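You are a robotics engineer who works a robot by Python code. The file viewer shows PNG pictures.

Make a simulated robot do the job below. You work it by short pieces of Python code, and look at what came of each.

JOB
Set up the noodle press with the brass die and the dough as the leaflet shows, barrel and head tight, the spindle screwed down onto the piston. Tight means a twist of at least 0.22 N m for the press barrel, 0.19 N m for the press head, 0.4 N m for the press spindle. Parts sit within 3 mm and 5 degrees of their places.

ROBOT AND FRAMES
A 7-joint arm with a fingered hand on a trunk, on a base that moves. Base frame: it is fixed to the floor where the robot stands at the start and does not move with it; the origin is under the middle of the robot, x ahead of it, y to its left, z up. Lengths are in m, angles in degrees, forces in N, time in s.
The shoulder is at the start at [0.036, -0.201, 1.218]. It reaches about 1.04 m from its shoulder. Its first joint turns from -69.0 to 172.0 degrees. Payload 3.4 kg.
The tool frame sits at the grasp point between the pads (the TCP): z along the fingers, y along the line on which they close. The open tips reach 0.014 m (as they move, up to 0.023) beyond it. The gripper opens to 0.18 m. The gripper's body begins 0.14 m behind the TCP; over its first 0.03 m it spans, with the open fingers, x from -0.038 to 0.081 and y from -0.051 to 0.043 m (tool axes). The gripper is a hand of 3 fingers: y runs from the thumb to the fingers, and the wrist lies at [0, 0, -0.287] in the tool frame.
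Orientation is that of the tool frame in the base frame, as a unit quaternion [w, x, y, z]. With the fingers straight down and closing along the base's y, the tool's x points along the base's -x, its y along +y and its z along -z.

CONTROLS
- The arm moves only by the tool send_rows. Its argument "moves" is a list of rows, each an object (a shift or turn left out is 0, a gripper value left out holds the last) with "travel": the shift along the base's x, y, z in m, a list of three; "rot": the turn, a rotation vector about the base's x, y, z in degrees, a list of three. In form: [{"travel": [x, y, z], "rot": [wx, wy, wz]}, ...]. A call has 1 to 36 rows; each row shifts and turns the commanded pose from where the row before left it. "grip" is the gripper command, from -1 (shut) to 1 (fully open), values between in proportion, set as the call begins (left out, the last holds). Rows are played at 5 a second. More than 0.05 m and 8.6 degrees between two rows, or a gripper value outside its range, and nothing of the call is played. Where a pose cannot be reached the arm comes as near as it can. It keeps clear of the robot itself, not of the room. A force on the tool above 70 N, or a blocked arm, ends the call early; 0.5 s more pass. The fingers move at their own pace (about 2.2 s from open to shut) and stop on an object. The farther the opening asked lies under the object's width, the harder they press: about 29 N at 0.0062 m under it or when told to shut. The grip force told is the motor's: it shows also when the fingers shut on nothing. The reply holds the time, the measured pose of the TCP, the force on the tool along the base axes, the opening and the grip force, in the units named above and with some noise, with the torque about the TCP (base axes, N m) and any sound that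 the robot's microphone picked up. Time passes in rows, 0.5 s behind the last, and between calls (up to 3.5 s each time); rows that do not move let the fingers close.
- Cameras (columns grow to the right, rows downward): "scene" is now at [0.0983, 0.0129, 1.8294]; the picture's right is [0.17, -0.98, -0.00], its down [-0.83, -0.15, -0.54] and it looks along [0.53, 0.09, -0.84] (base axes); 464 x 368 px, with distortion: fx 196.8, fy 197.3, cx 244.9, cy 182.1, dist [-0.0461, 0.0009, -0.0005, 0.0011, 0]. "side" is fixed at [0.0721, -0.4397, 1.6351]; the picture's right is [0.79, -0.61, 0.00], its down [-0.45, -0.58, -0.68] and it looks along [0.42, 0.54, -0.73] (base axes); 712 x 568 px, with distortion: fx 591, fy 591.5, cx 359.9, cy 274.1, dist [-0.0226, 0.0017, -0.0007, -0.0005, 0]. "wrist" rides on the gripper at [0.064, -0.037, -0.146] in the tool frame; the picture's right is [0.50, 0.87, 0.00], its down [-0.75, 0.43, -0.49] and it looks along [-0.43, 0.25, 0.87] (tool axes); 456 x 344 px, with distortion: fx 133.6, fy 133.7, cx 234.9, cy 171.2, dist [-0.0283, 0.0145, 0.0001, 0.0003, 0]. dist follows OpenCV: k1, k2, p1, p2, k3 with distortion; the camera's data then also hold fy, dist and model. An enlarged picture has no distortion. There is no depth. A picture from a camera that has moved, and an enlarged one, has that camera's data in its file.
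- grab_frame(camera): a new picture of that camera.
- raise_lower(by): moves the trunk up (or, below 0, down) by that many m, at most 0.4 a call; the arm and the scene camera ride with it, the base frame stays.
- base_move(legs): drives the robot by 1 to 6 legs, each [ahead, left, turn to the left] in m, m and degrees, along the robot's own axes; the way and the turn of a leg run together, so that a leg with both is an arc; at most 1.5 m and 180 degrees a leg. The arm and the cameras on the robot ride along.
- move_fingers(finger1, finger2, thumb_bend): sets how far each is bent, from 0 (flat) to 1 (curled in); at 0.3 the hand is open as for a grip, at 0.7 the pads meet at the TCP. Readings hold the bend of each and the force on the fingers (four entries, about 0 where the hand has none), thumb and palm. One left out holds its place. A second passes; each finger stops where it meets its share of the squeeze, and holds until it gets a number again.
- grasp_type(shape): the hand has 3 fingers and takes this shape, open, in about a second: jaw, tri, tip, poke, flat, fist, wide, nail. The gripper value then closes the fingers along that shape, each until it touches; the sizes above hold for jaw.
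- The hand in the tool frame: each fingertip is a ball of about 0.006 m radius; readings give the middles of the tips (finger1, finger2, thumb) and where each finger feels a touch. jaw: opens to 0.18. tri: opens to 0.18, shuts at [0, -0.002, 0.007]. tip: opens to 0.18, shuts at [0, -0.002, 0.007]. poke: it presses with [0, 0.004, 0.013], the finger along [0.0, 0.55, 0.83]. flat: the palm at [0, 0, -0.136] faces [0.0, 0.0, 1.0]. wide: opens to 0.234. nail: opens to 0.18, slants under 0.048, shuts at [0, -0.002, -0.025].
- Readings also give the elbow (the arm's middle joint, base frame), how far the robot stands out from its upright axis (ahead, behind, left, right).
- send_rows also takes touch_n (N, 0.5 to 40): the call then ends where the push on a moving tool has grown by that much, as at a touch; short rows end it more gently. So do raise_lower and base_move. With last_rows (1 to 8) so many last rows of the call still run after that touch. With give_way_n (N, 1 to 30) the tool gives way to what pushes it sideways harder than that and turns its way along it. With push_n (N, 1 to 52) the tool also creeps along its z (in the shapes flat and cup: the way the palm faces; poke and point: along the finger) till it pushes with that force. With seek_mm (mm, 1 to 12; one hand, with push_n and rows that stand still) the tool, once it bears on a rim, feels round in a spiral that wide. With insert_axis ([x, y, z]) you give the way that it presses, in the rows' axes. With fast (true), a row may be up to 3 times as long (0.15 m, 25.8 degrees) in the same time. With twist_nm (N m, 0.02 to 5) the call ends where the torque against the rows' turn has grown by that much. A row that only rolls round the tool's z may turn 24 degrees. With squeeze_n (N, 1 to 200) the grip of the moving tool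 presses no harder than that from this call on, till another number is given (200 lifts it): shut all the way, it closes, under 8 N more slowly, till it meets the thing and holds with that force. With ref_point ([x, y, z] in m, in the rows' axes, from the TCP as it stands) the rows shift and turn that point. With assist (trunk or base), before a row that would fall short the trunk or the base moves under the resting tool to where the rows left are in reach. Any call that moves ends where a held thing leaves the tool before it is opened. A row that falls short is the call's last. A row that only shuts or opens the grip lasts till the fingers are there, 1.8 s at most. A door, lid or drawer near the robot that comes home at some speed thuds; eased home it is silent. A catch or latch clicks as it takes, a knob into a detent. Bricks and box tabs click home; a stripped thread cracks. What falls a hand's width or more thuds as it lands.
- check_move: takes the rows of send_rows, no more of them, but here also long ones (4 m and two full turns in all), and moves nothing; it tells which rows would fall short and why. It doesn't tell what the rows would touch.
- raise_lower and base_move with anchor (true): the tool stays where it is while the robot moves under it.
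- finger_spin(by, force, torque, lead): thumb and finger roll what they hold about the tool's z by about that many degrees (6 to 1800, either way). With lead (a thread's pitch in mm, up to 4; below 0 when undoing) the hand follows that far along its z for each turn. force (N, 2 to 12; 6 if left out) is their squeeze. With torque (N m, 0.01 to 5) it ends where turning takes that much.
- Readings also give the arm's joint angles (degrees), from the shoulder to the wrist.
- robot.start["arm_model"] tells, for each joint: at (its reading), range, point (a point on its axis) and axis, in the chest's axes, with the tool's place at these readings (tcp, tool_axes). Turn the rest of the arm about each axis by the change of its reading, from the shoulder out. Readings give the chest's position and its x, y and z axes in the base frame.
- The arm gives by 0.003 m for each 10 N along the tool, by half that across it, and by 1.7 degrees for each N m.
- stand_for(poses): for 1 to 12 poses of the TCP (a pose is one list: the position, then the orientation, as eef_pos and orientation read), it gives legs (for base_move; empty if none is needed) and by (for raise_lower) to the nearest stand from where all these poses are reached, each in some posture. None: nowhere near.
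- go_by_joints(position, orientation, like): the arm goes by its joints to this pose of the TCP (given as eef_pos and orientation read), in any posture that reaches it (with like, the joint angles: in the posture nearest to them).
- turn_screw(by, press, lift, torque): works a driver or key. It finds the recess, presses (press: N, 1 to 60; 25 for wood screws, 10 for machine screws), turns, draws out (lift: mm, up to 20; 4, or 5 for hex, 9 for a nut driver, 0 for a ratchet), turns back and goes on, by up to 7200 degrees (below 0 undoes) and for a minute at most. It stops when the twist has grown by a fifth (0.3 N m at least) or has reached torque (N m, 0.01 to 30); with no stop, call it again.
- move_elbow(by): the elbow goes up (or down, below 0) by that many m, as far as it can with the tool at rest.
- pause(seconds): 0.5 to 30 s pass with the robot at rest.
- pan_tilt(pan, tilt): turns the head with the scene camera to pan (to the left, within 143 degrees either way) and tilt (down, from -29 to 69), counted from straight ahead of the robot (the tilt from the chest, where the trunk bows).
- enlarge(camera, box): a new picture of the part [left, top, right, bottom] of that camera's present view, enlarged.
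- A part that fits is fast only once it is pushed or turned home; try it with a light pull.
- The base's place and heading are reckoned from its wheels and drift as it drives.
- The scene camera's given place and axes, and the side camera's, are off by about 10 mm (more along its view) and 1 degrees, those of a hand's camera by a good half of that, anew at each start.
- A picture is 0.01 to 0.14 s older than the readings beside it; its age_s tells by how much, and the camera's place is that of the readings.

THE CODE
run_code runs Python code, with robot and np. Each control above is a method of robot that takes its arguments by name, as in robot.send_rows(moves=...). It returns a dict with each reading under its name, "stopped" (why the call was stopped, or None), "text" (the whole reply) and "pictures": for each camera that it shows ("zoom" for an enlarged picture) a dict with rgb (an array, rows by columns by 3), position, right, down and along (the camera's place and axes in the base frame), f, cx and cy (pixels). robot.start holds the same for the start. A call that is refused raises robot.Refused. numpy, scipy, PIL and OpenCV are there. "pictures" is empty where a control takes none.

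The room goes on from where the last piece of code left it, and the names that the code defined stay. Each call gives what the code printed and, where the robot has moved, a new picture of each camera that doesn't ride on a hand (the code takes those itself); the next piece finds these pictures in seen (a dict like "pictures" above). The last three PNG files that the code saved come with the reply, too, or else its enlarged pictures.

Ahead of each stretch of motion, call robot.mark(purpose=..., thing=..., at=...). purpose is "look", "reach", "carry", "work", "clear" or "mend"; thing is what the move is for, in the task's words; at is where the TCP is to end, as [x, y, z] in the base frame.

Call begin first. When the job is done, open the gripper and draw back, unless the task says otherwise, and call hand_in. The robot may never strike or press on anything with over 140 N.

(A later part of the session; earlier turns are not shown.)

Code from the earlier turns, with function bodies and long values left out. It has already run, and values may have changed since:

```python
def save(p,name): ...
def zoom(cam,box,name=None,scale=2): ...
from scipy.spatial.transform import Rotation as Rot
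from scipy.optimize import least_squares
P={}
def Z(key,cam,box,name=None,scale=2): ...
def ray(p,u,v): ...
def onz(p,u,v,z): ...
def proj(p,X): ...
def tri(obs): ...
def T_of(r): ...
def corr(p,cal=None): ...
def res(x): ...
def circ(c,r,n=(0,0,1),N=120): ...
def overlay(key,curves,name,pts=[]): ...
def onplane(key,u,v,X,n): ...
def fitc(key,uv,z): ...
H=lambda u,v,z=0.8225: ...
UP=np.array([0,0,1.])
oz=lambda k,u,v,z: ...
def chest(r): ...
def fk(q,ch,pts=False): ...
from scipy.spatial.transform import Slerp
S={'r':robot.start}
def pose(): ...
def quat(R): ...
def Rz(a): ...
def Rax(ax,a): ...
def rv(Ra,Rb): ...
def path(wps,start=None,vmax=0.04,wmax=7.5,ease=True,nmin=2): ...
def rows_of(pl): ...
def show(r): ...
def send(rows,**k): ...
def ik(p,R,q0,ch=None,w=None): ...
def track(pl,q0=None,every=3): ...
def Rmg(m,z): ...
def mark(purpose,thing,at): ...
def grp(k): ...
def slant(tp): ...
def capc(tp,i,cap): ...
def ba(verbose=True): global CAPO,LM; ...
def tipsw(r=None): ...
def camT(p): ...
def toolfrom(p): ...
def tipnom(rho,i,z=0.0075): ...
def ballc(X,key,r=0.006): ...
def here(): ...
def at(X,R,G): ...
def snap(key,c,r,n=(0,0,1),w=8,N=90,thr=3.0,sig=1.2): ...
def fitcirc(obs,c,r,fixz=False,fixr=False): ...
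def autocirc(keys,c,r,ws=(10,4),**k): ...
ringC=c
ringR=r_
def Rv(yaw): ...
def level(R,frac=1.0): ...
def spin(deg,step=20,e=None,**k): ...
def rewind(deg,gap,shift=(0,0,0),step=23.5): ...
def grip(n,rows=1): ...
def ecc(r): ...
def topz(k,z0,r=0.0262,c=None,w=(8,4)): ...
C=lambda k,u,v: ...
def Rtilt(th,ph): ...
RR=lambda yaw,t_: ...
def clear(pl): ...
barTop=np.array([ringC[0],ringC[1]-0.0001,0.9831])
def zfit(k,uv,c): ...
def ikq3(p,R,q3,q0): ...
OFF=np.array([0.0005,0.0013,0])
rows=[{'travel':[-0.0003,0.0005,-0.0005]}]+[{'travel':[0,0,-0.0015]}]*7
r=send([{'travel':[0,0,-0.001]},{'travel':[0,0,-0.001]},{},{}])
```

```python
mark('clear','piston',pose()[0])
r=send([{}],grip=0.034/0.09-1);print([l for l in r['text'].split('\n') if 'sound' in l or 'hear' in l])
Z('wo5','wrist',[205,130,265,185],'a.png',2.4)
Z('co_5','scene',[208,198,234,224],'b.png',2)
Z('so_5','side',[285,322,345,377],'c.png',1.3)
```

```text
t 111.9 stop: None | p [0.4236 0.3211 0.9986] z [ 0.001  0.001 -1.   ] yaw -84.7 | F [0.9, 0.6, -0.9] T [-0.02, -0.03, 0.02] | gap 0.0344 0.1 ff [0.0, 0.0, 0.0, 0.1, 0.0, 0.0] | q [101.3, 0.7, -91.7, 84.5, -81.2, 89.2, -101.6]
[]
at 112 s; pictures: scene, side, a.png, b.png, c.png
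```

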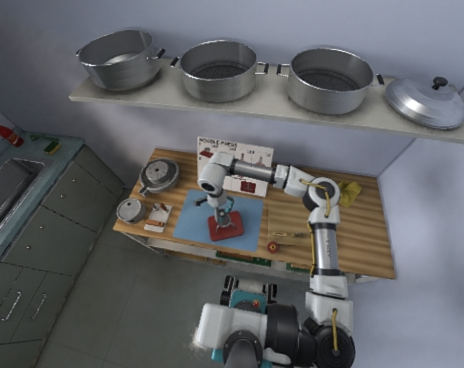

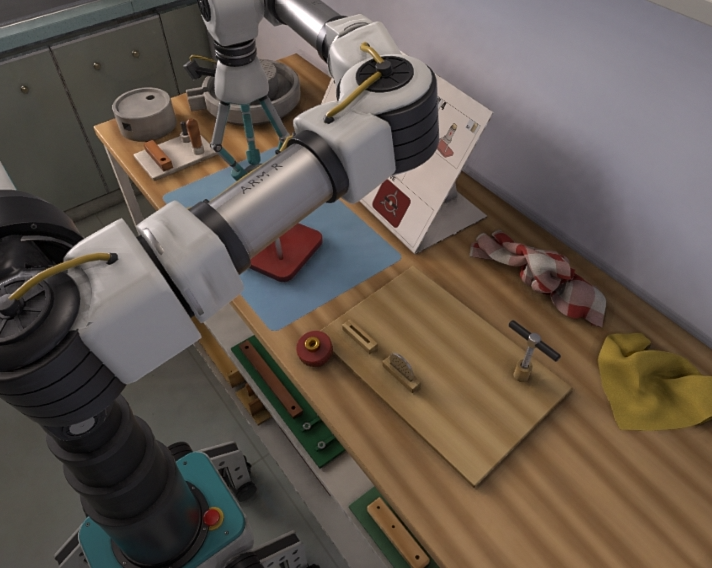

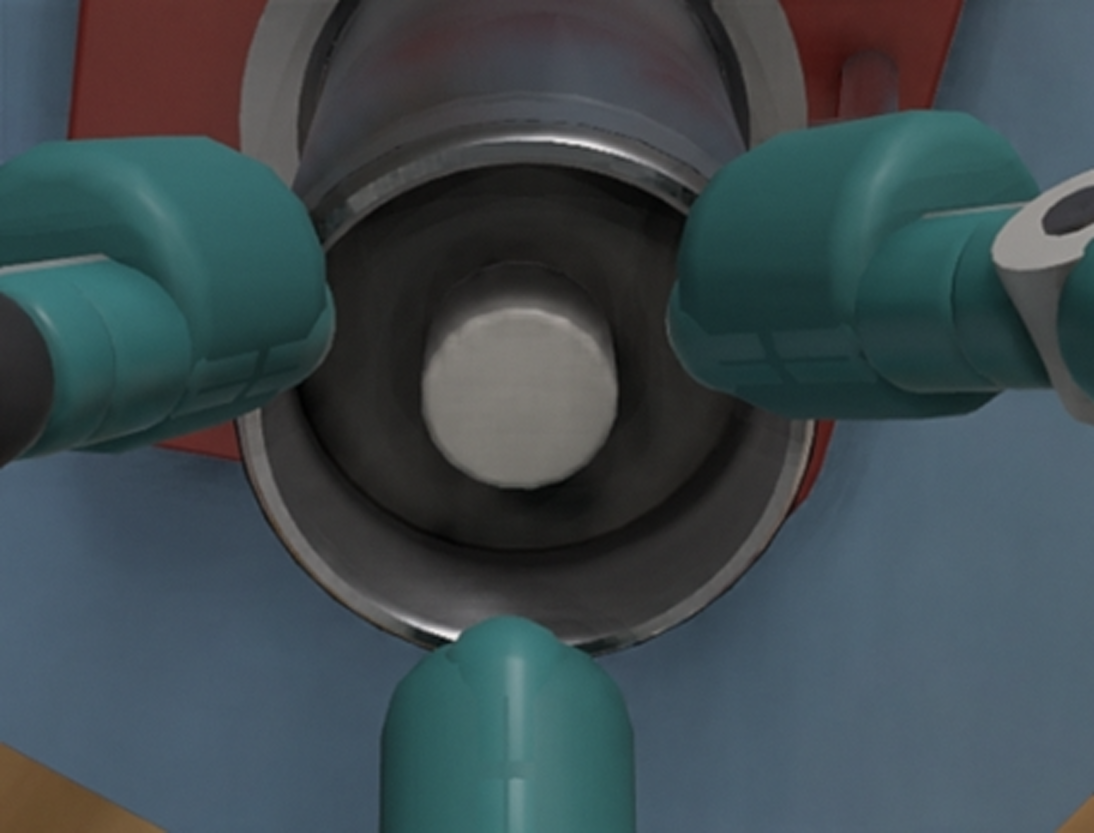

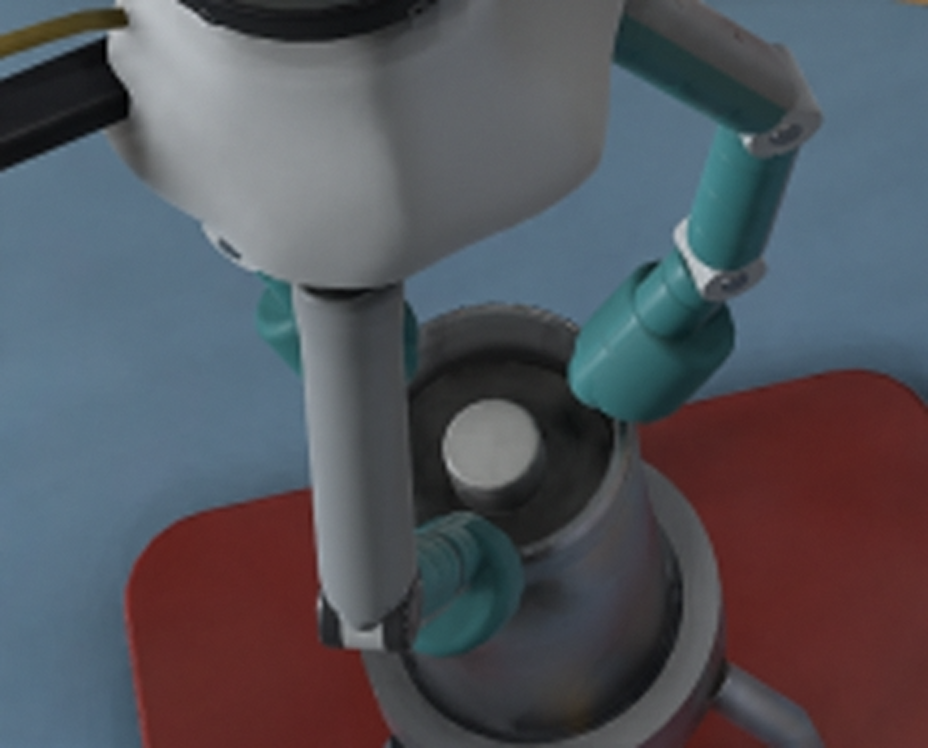

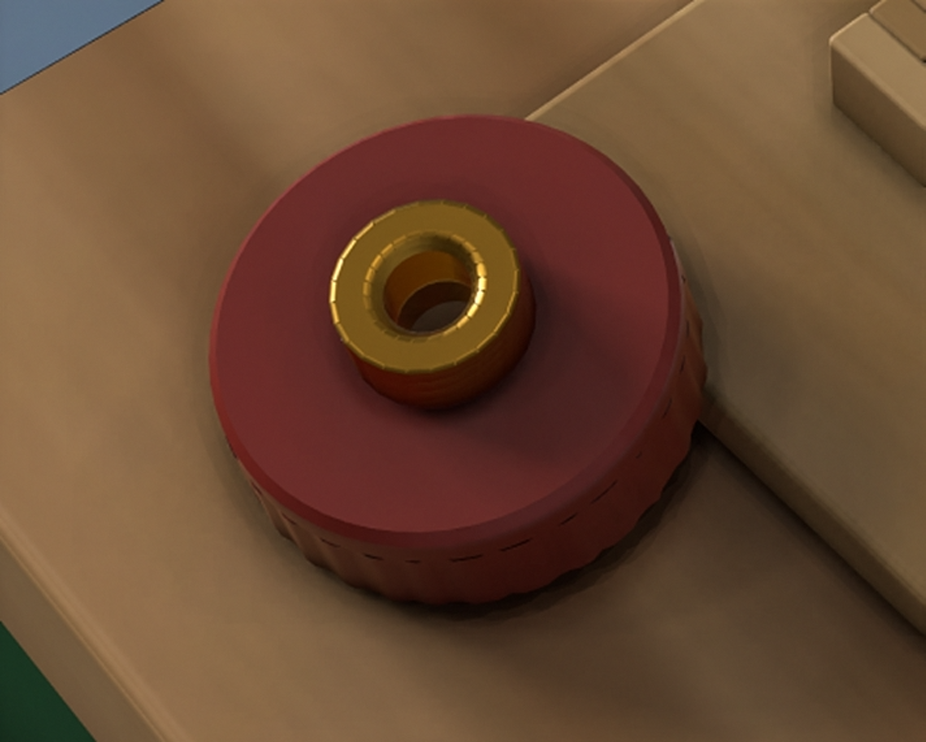

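```python
print('knob',fitcirc({'wo5':np.array([(422,395),(518,307),(618,395),(518,489)]),'co_5':np.array([(442,447),(492,399),(540,445),(490,490)])},np.array([.425,.322,.9755]),.0087))
nt=fitcirc({'so_5':np.array([(330,295),(370,220),(445,200),(505,230),(522,275),(490,345),(415,373),(350,345)])},np.array([.35,.057,.8315]),.011,fixz=True);print('nut top',nt)
hc=nt[0]
print('top face',zfit('so_5',[(220,380),(260,220),(400,125),(560,128),(650,205),(668,290),(610,440),(500,515),(390,531),(280,490)],hc))
print('below chamfer',zfit('so_5',[(210,370),(681,290),(625,450),(510,533),(390,547),(265,495)],hc))
print('rib top',zfit('so_5',[(330,544),(375,557),(465,559),(515,546),(567,521),(603,494)],hc))
print('bottom',zfit('so_5',[(280,530),(330,575),(400,601),(480,602),(580,570),(660,500),(706,385)],hc))
print('nut bottom',zfit('so_5',[(362,375),(420,407),(490,388),(533,320)],hc))
print('hole chamfer',zfit('so_5',[(366,292),(435,232),(488,280),(420,340)],hc),zfit('so_5',[(384,296),(435,250),(473,285),(425,333)],hc))
print('board corner',oz('so_5',527,119,.8085),oz('so_5',926,585,.8085),oz('so_5',712,395,.8085))
q=S['r']['joint angles']
print(ik(np.array([.35,.057,.82]),Rv(-90),q)[0].round(0),ik(np.array([.4258,.322,1.0]),Rv(-20),q)[0].round(0))
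```

```text
knob (array([0.425 , 0.3224, 0.9772]), np.float64(0.00902234869586476), 0.0224283258917048)
nut top (array([0.3505, 0.0558, 0.8315]), np.float64(0.012891176812801868), 0.06037559671706605)
top face [0.8247 0.0297]
below chamfer [0.8193 0.0295]
rib top [0.8125 0.0273]
bottom [0.811  0.0319]
nut bottom [0.823  0.0117]
hole chamfer [0.8316 0.0078] [0.8304 0.0058]
board corner [0.3831 0.0844 0.8085] [ 0.3814 -0.0032  0.8085] [0.377  0.0354 0.8085]
[  90.   40. -107.  122. -102.   75.  -96.] [  99.    0.  -90.   83.  -83.   91. -167.]
at 112 s; pictures: none, as the robot has not moved
```

```python
Z('co_6','scene',[260,234,284,256],'a.png',2)
def fit3(obs,c,n,rs,hs,free_h=True):
    # obs: list of (key,circle index,uv)
    def f(x):
        nn=np.r_[x[3:5],1];nn=nn/np.linalg.norm(nn);o=[]
        R_=x[5:5+len(rs)];H=np.r_[0,x[5+len(rs):]]
        for k,i,uv in obs:
            cc=x[:3]+H[i]*nn
            for u,v in uv: o.append((np.linalg.norm(onplane(k,u,v,cc,nn)-cc)-R_[i])*1000)
        return np.array(o)
    s=least_squares(f,np.r_[c,n[:2],rs,hs[1:]],x_scale=1e-3,loss='soft_l1',f_scale=.3)
    nn=np.r_[s.x[3:5],1];nn/=np.linalg.norm(nn)
    return s.x[:3],nn,s.x[5:5+len(rs)],np.r_[0,s.x[5+len(rs):]],np.sqrt(np.mean(s.fun**2))
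ob=[('so_5',0,[(220,380),(260,220),(400,125),(560,128),(650,205),(668,290),(610,440),(500,515),(390,531),(280,490)]),
('so_5',1,[(330,295),(370,220),(445,200),(505,230),(522,275),(490,345),(415,373),(350,345)]),
('wb2',0,[(176,480),(220,330),(320,222),(460,181),(560,205),(625,290),(638,370),(590,520),(470,630),(350,662),(230,620)]),
('wb2',1,[(307,540),(350,452),(440,420),(495,455),(502,500),(460,580),(380,611),(325,585)])]
hC,hN,hR_,hH,e=fit3(ob,np.array([.352,.056,.823]),np.array([-.1,0,1]),[.0285,.0128],[0,.008])
print(hC,hN,hR_,hH,e,np.degrees(np.arccos(hN[2])))
cv=[circ(hC,hR_[0],hN),circ(hC+hH[1]*hN,hR_[1],hN),circ(hC-0.018*hN,0.031,hN)]
overlay('so_5',cv,'b.png');overlay('wb2',cv,'c.png');overlay('co_6',[c_+OFF*0.7 for c_ in cv],'a.png')
```

```text
[0.3522 0.057  0.8221] [-0.2014 -0.0158  0.9794] [0.0285 0.0119] [0.     0.0095] 0.2962741954204365 11.65369193449122
at 112 s; pictures: b.png, c.png, a.png
```

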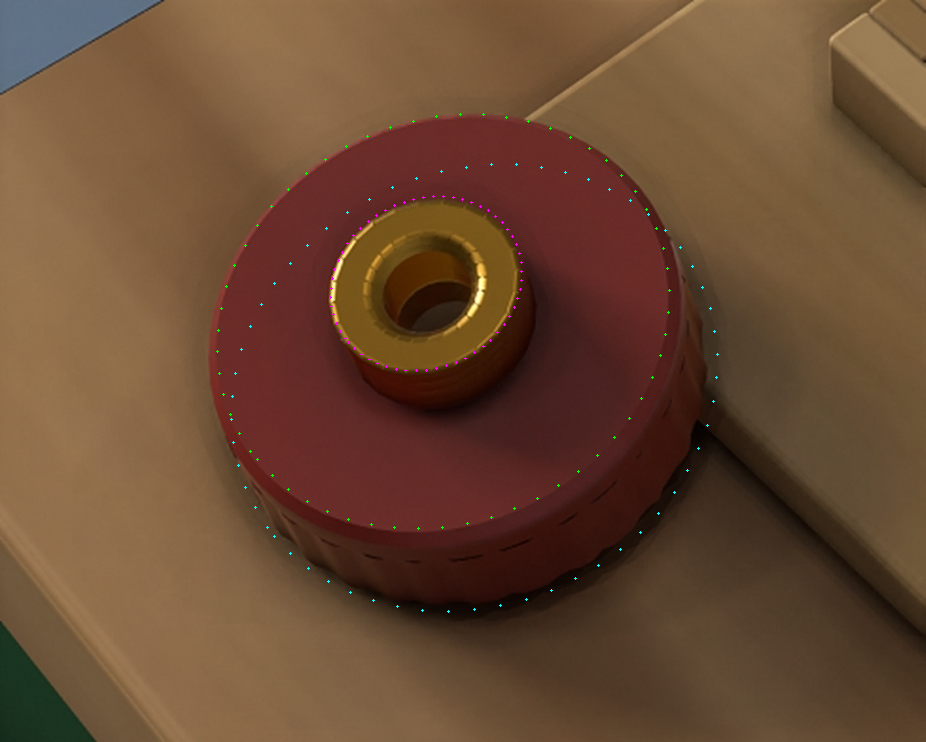

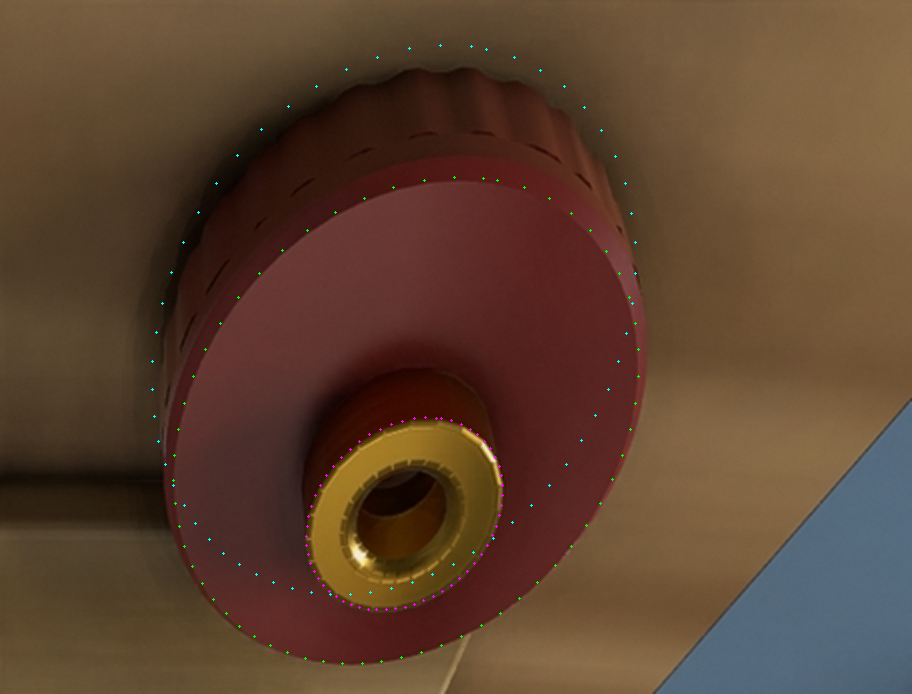

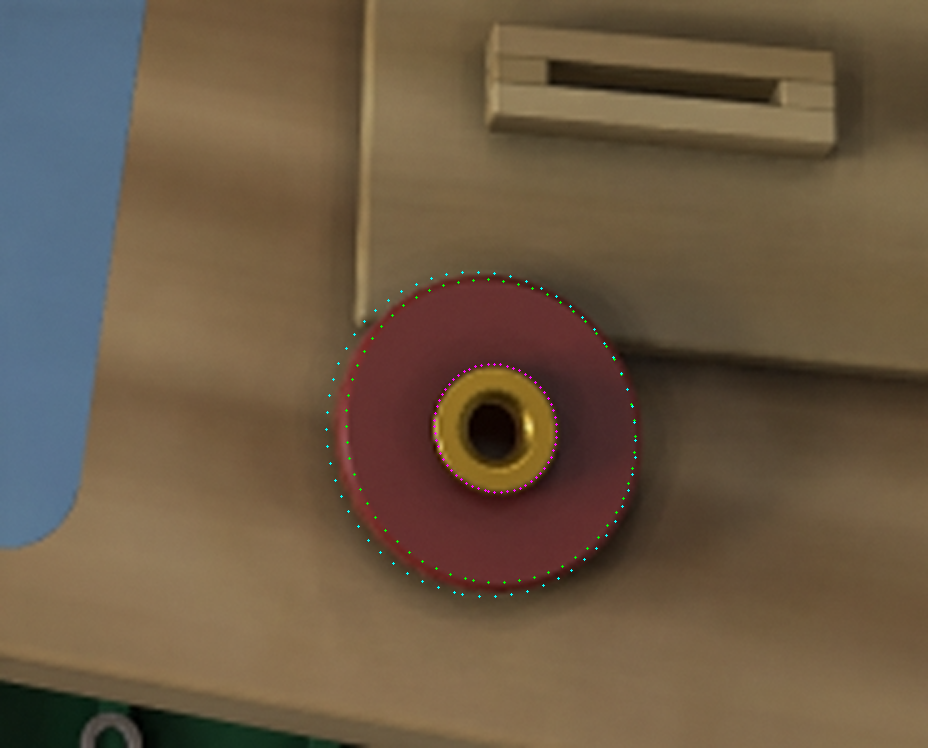

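```python
hN=np.array([-np.sin(np.radians(10.5)),-0.014,0]);hN[2]=np.sqrt(1-hN@hN)
axh=np.cross(UP,hN);Rh=Rot.from_rotvec(axh/np.linalg.norm(axh)*np.arccos(hN[2])).as_matrix()@Rv(-30)
hW=hC+np.array([0.0002,0.001,0])
pgrip=hW+hN*(0.0072-0.007)
pre=pgrip+0.028*hN
h=here();st=((h[0]+pose()[0])/2,Rv(-84.8))
sl=Slerp([0,1],Rot.from_matrix([st[1],Rh]))
pl=path([(st[0]+[0,-0.01,0.025],sl(.06).as_matrix()),(np.array([.385,.17,0.99]),sl(.55).as_matrix()),(pre+0.05*hN+[0,0.008,0],sl(.95).as_matrix()),(pre,Rh)],start=st,vmax=0.035,wmax=7)
print(len(pl));q=track(pl+[(pgrip,Rh)],every=3)
rows=rows_of(pl);c=robot.check_move(moves=rows+rows_of([(pre,Rh),(pgrip,Rh)]))['text'];print(c)
if 'every row is in reach' in c:
    mark('reach','press head',pgrip)
    r=send(rows,grip=0.080/0.09-1)
    Z('wp1','wrist',[180,95,290,195],None,2.4)
    a=fit3([('wp1',0,snap('wp1',hW,hR_[0],hN,w=10))],hW,hN,[.0285],[0]);print(a)
    h=here();print(h[0],pre)
    overlay('wp1',[circ(hW,hR_[0],hN),circ(hW+hH[1]*hN,hR_[1],hN)],'a.png',list(tipsw()))
```

```text
14
0 [ 101.    0.  -92.   84.  -81.   89. -102.] elbow [ 0.42 -0.03  1.29] wrist [0.42 0.32 1.29]  
3 [ 103.    6.  -90.   92.  -82.   91. -111.] elbow [ 0.41 -0.07  1.3 ] wrist [0.41 0.28 1.31]  
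6 [ 102.   21.  -92.  113.  -87.   89. -123.] elbow [ 0.4  -0.17  1.29] wrist [0.36 0.18 1.28]  
9 [  99.   35.  -96.  130.  -96.   86. -134.] elbow [ 0.37 -0.26  1.26] wrist [0.31 0.09 1.22]  
12 [  93.   40. -104.  133. -110.   80. -144.] elbow [ 0.35 -0.29  1.22] wrist [0.29 0.05 1.15]  
14 [  89.   40. -107.  130. -115.   77. -145.] elbow [ 0.35 -0.29  1.2 ] wrist [0.3  0.05 1.1 ]  
every row is in reach
fingertips at the last pose, as now bent (base frame): [[0.343, 0.078, 0.815], [0.378, 0.058, 0.821], [0.343, 0.038, 0.815]]
t 115.1 stop: None | p [0.3482 0.0577 0.8513] z [ 0.18   0.016 -0.984] yaw -29.6 | F [0.2, -0.1, -0.1] T [0.0, 0.02, 0.0] | gap 0.0791 0.1 ff [0.1, 0.0, 0.1, 0.0, 0.1, 0.0] | q [92.7, 40.5, -103.1, 133.3, -110.0, 80.7, -144.7]
(array([0.2506, 0.0582, 0.9843]), array([-0.1428,  0.0333,  0.9892]), array([0.]), array([0.]), np.float64(2.833078290927776e-10))
[0.3486 0.059  0.849 ] [0.3472 0.0576 0.8498]
at 115 s; pictures: scene, side, a.png
```

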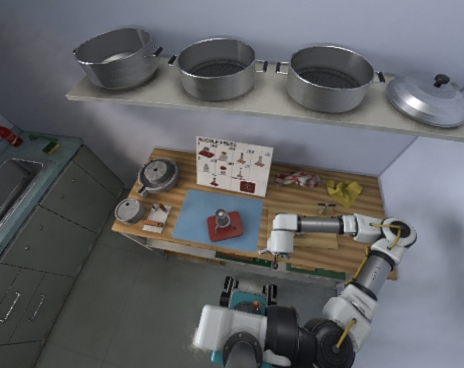

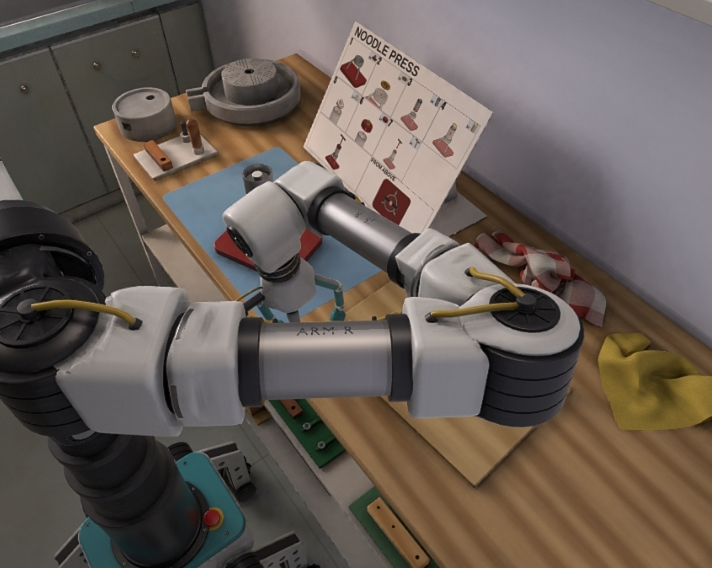

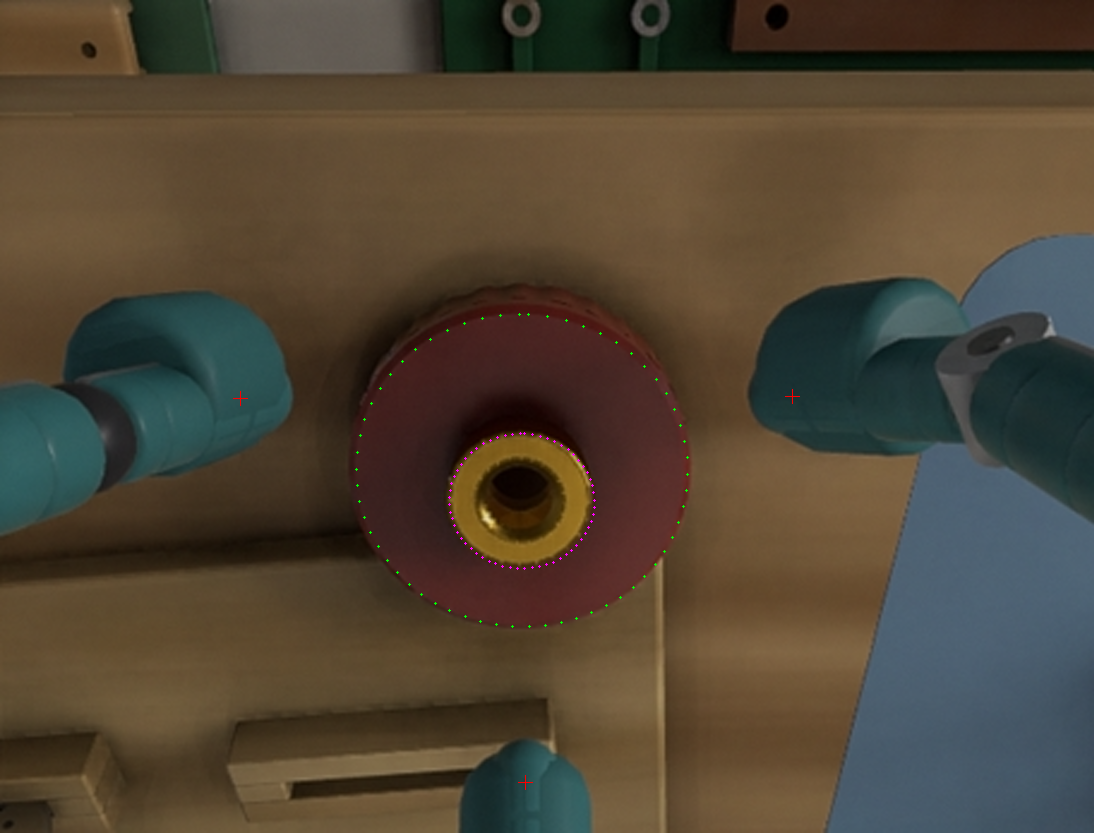

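```python
cur=np.array([0.3484,0.0578,0.8500])
pl=path([(pgrip,Rh)],start=(cur,Rh),vmax=0.006)
r=send(rows_of(pl),touch_n=3)
if r['stopped'] is None:
    r=grip(16);print(r.get('touch'),ecc(r))
Z('wp2','wrist',[180,105,290,205],None,2.4)
overlay('wp2',[circ(hW,hR_[0],hN),circ(hW+hH[1]*hN,hR_[1],hN)],'a.png')
```

```text
t 117.0 stop: None | p [0.3523 0.0568 0.8244] z [ 0.178  0.016 -0.984] yaw -29.7 | F [-0.2, 0.4, 0.3] T [0.01, 0.04, 0.01] | gap 0.0791 0.0 ff [0.0, 0.0, 0.0, 0.0, 0.0, 0.0] | q [89.9, 40.1, -105.0, 131.5, -113.8, 79.2, -144.9]
t 118.8 stop: None | p [0.3523 0.0567 0.8243] z [ 0.179  0.014 -0.984] yaw -29.6 | F [0.5, 0.0, -0.2] T [0.01, -0.01, 0.0] | gap 0.0542 16.0 ff [14.6, 14.6, 0.1, 0.0, 15.8, 0.1] | q [89.9, 40.1, -105.0, 131.6, -113.9, 79.1, -144.9]
[[0.0278, 0.0167, 0.007], [-0.0294, 0.0175, 0.0073], [-0.0005, -0.0305, 0.0061]]
[[0.0257, 0.0157, 0.007], [-0.0272, 0.0162, 0.0069], [0.0005, -0.028, 0.0057]] [-0.001   0.0019  0.    ]
at 119 s; pictures: scene, side, a.png
```

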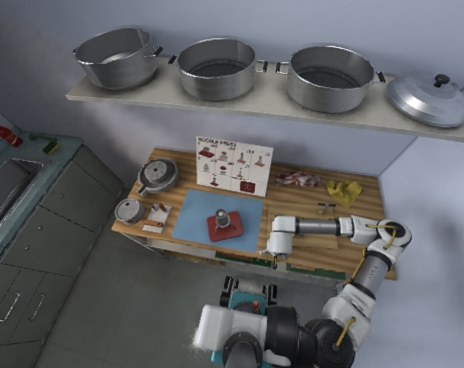

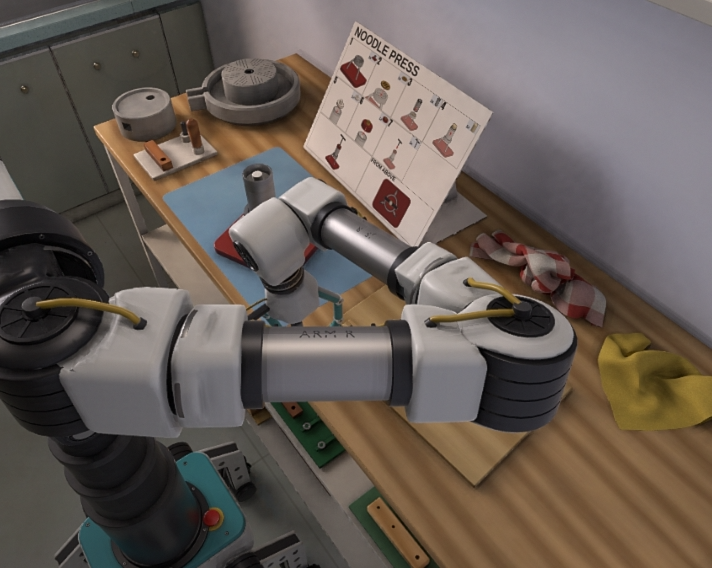

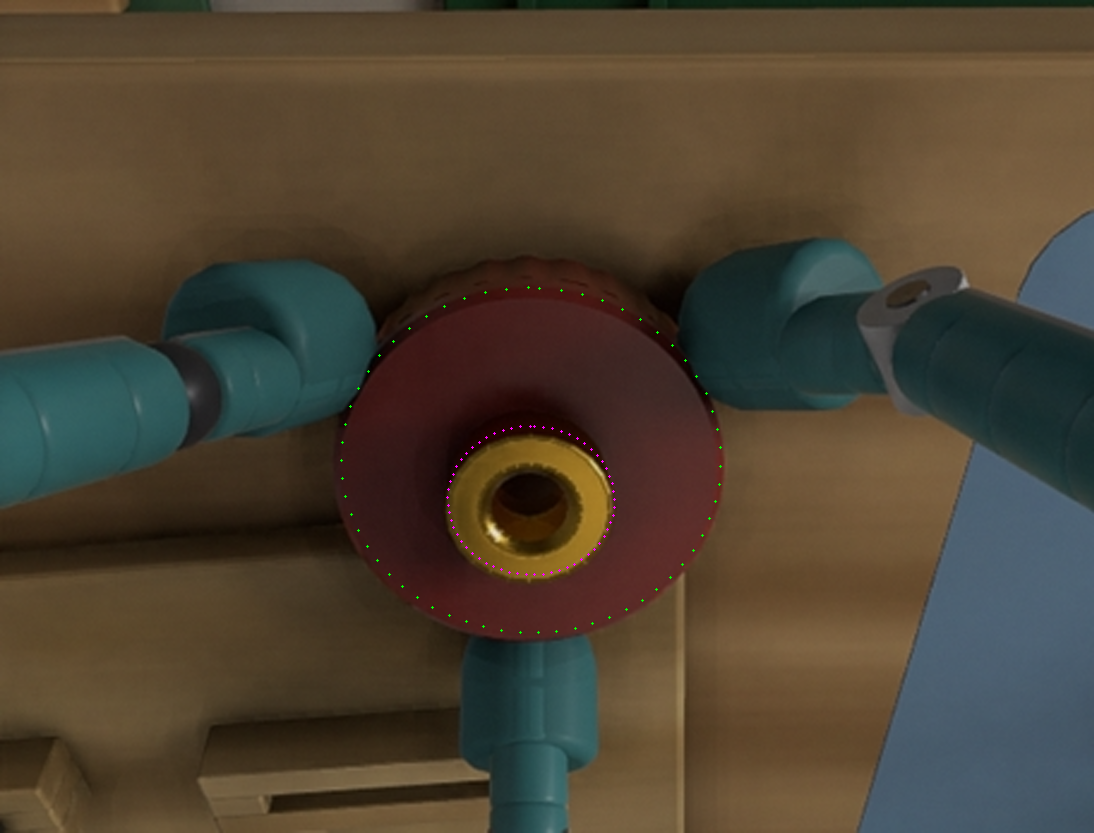

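```python
h=here();st=((h[0]+pose()[0])/2,Rh);print(h[0])
eH=np.array([-0.001,0.0019,0]);Rq=Rv(-22)
axis=np.array([0.4256,0.3222,0.9831])
ph=axis+[0,0,0.026]-Rq@eH
sl=Slerp([0,1],Rot.from_matrix([st[1],Rq]))
pl=path([(st[0]+[-0.003,0.003,0.05],sl(.1).as_matrix()),(np.array([.38,.15,0.99]),sl(.7).as_matrix()),(ph+[-0.006,-0.04,0.02],Rq),(ph,Rq)],start=st,vmax=0.03,wmax=7)
print(len(pl));q=track(pl,every=5)
rows=rows_of(pl);c=robot.check_move(moves=rows)['text'];print(c)
if 'every row is in reach' in c:
    mark('carry','press head',ph-[0,0,0.012])
    r=send(rows);print(r['fingertips'],ecc(r))
    Z('wq1','wrist',[185,100,285,200],'a.png',2.4)
    Z('sq_1','side',[222,130,292,200],'b.png',1.5)
    Z('cq_1','scene',[203,195,241,233],'c.png',2)
```

```text
[0.3524 0.0577 0.8216]
16
0 [  90.   40. -105.  131. -114.   79. -145.] elbow [ 0.35 -0.29  1.19] wrist [0.3  0.05 1.11]  
5 [ 100.   36.  -96.  127.  -93.   85. -152.] elbow [ 0.36 -0.27  1.26] wrist [0.33 0.09 1.22]  
10 [ 104.   17.  -90.  104.  -80.   90. -160.] elbow [ 0.41 -0.15  1.29] wrist [0.39 0.21 1.3 ]  
15 [ 103.    0.  -91.   84.  -80.   90. -165.] elbow [ 0.42 -0.04  1.29] wrist [0.42 0.32 1.3 ]  
every row is in reach
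fingertips at the last pose, as now bent (base frame): [[0.404, 0.347, 1.003], [0.458, 0.326, 1.003], [0.412, 0.292, 1.004]]
t 122.3 stop: None | p [0.4227 0.3193 1.0103] z [-0.004  0.001 -1.   ] yaw -22.4 | F [0.7, 0.6, -0.6] T [-0.02, 0.03, 0.05] | gap 0.0544 16.2 ff [15.0, 16.2, 0.0, 0.0, 15.3, 0.0] | q [102.6, 0.8, -90.3, 84.4, -80.1, 90.9, -164.1]
[[0.0278, 0.0167, 0.007], [-0.0294, 0.0175, 0.0073], [-0.0005, -0.0305, 0.0061]] [-0.001   0.0019  0.    ]
at 122 s; pictures: scene, side, a.png, b.png, c.png
```

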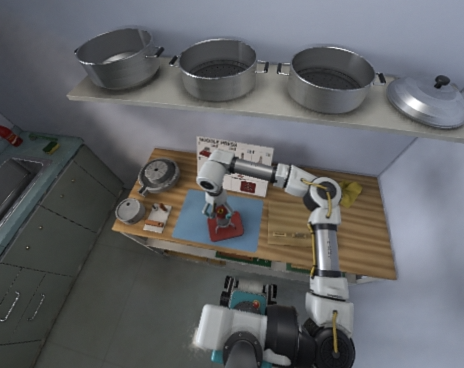

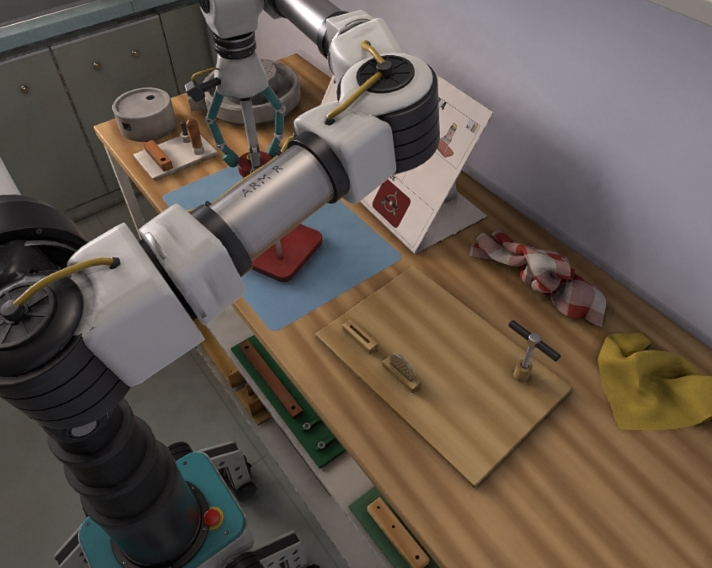

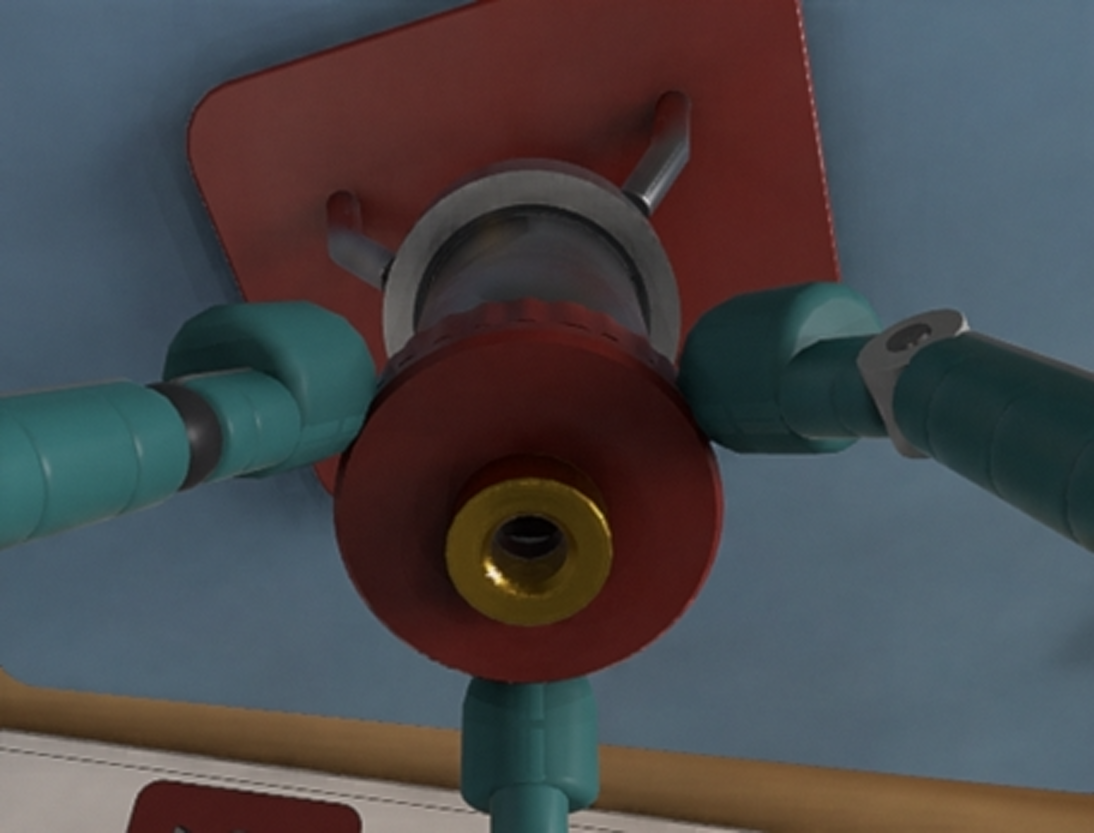

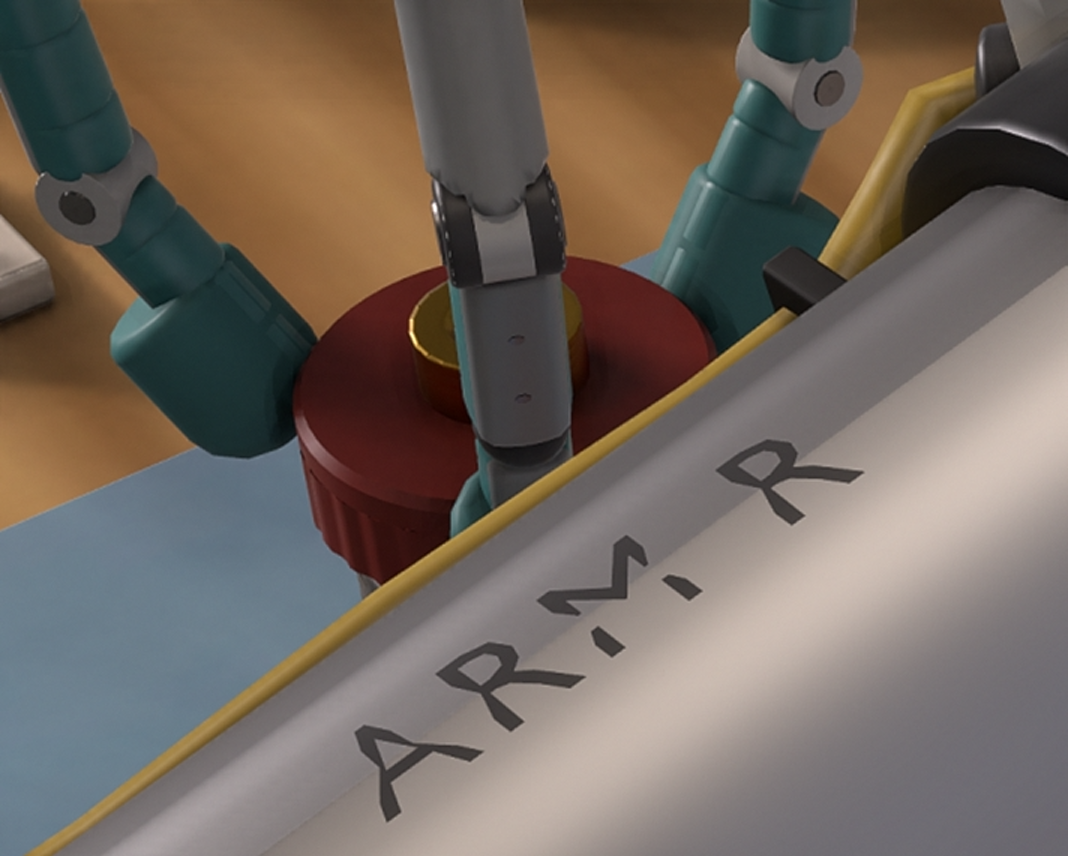

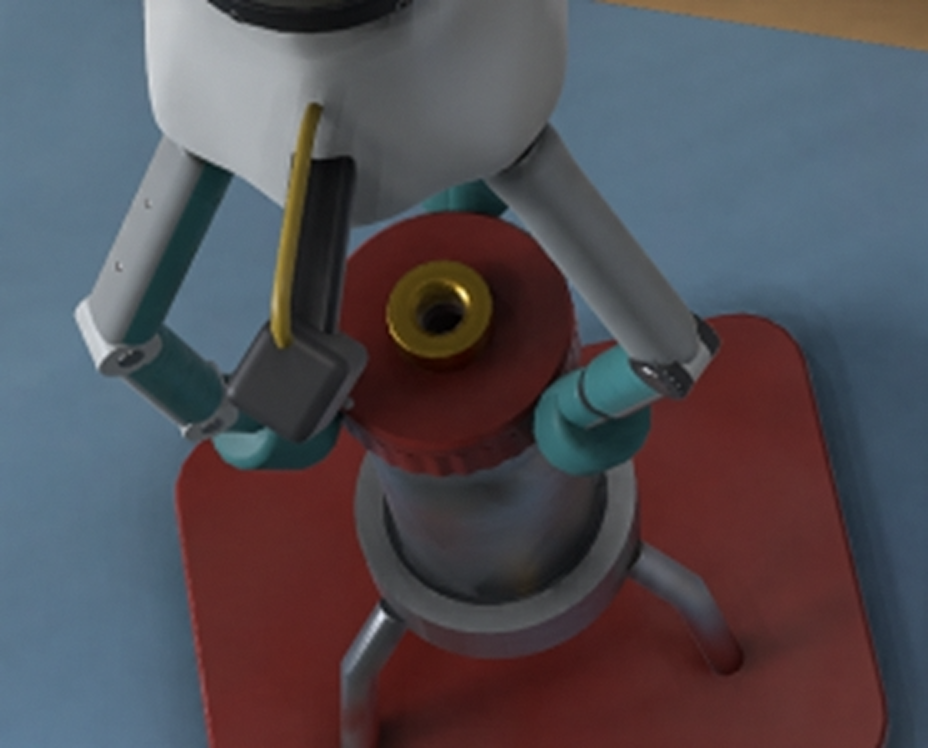

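```python
def register(k,guess=None):
    a=autocirc([k],ringC+OFF if guess is None else guess,ringR,fixz=True,fixr=True,ws=(12,4))
    d=ringC-a[0];P[k]['position']=np.array(P[k]['position'])+d;return d,a[2]
print(register('wq1'),register('cq_1'))
ob=[('wq1',0,[(338,510),(380,405),(450,355),(530,341),(620,360),(690,420),(717,510),(680,615),(600,670),(530,682),(430,655),(360,585)]),
('wq1',1,[(446,550),(470,500),(529,478),(590,500),(613,552),(590,605),(529,626),(468,603)]),
('sq_1',0,[(300,400),(330,330),(400,282),(440,266),(570,256),(660,285),(710,345),(340,462),(410,493)]),
('sq_1',1,[(409,328),(425,297),(420,352),(445,367),(581,312),(570,290)]),
('cq_1',0,[(380,232),(460,212),(530,235),(570,310),(540,395),(480,436),(410,440),(365,420)]),
('cq_1',1,[(387,312),(440,261),(492,305),(438,359)])]
c_,n_,r__,h_,e=fit3(ob,np.array([.425,.321,1.008]),UP,[.0285,.012],[0,.009]);print(c_,n_,r__,h_,e)
for k in ['wq1','sq_1','cq_1']:
    print(k,fitcirc({k:np.array([o for o in ob if o[0]==k and o[1]==0][0][2])},c_,.0285,fixz=True))
cv=[circ(c_,r__[0],n_),circ(c_+h_[1]*n_,r__[1],n_),circ(c_-0.016*n_,0.030,n_),circ(barTop,.0262)]
overlay('wq1',cv,'a.png');overlay('sq_1',cv,'b.png')
print(toolfrom(P['wq1']))
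```

```text
(array([-0.0012, -0.0005,  0.    ]), 0.04722886721001546) (array([-0.0002, -0.0015,  0.    ]), 0.059352030476737816)
[0.424  0.3206 1.0089] [0.001  0.0113 0.9999] [0.0287 0.0121] [0.     0.0094] 0.2470951439478711
wq1 (array([0.424 , 0.3208, 1.0089]), np.float64(0.028729321180343832), 0.045041420273013444)
sq_1 (array([0.4241, 0.3204, 1.0089]), np.float64(0.028525956813701053), 0.040613028571750975)
cq_1 (array([0.4242, 0.3201, 1.0089]), np.float64(0.02876583866386591), 0.04661857021624402)
(array([0.4218, 0.3205, 1.0096]), array([[-0.9242,  0.382 , -0.0043],
       [ 0.382 ,  0.9242, -0.0016],
       [ 0.0034, -0.0031, -1.    ]]))
at 122 s; pictures: a.png, b.png
```

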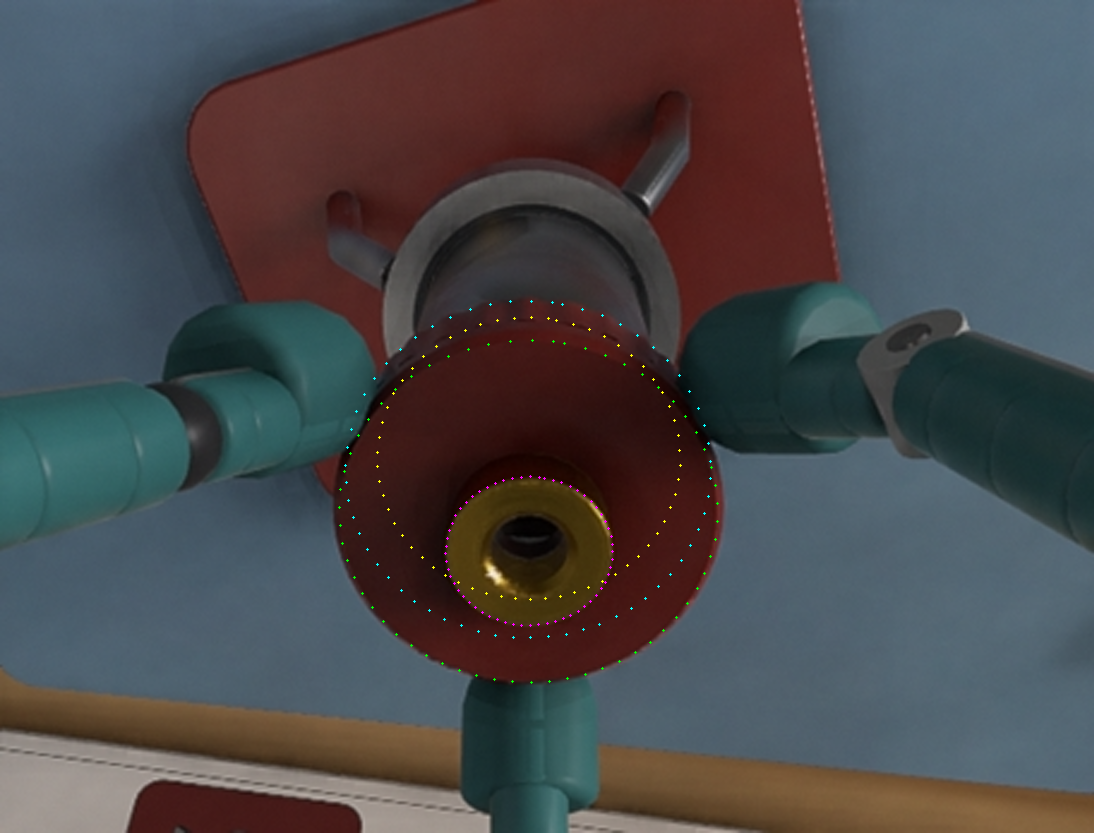

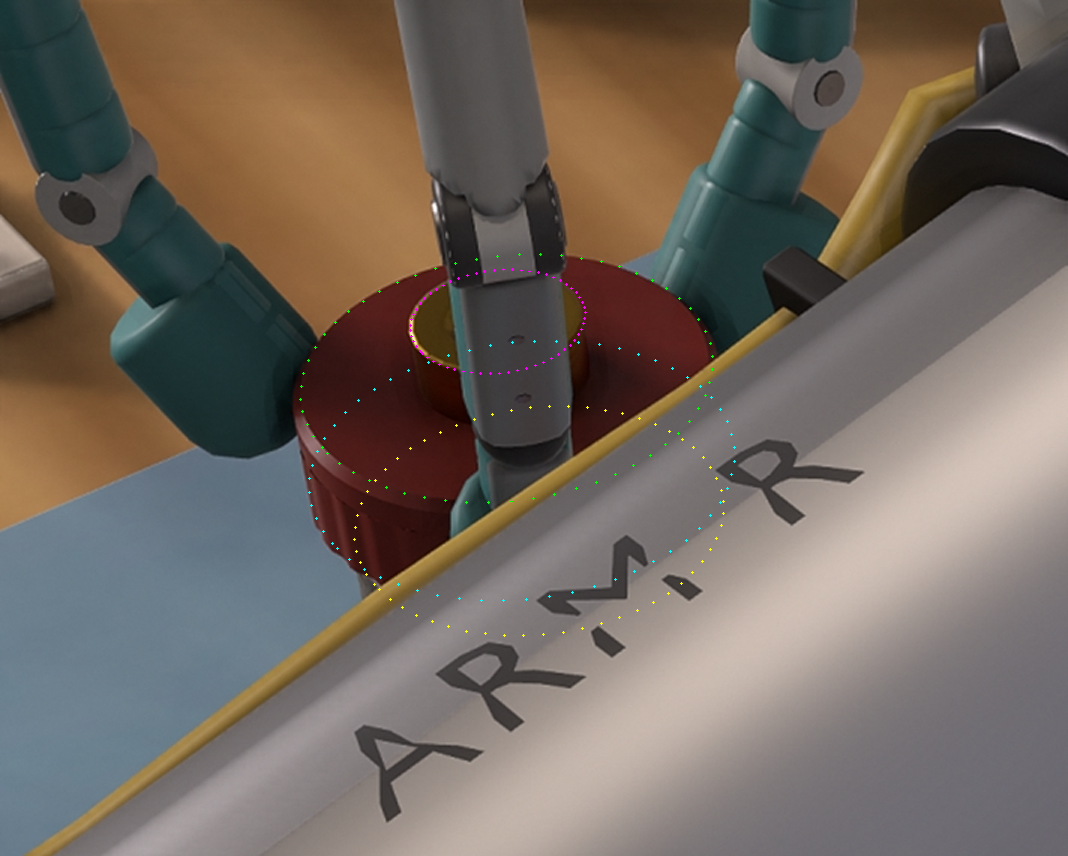

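```python
eH=[-0.0013,0.0018,0]
mark('carry','press head',[0.424,0.3195,0.998])
rows=[{'travel':[0.0007,0.0001,-0.003],'rot':[0.15,-0.15,0]},{'travel':[0.0005,0.0001,-0.003],'rot':[0.1,0,0]}]+[{'travel':[0,0,-0.0013]}]*9
r=send(rows,touch_n=4);print(r['fingertips'],here()[0])
Z('sq_2','side',[222,130,292,200],'b.png',1.5)
Z('wq2','wrist',[185,100,285,200],'a.png',2.4)
print(topz('sq_2',0.998,r=0.0286,w=(14,5)))
```

```text
t 125.0 stop: stopped in row 11: the force on the tool changed by as much as was asked; the commanded pose now lies on the row's line, as far along as the tool got | p [0.4247 0.3201 0.9973] z [-0.004  0.003 -1.   ] yaw -22.4 | F [0.0, 0.3, 1.0] T [0.01, 0.02, 0.0] | gap 0.0546 15.6 ff [15.7, 16.1, 0.1, 0.1, 14.8, 0.1] | q [101.6, 0.8, -91.0, 84.5, -81.2, 89.9, -164.0]
[[0.0278, 0.0167, 0.007], [-0.0294, 0.0175, 0.0073], [-0.0005, -0.0305, 0.0061]] [0.4246 0.3224 0.9955]
(np.float64(0.9961420523979849), np.float64(0.02865008698432371))
at 125 s; pictures: scene, side, b.png, a.png
```

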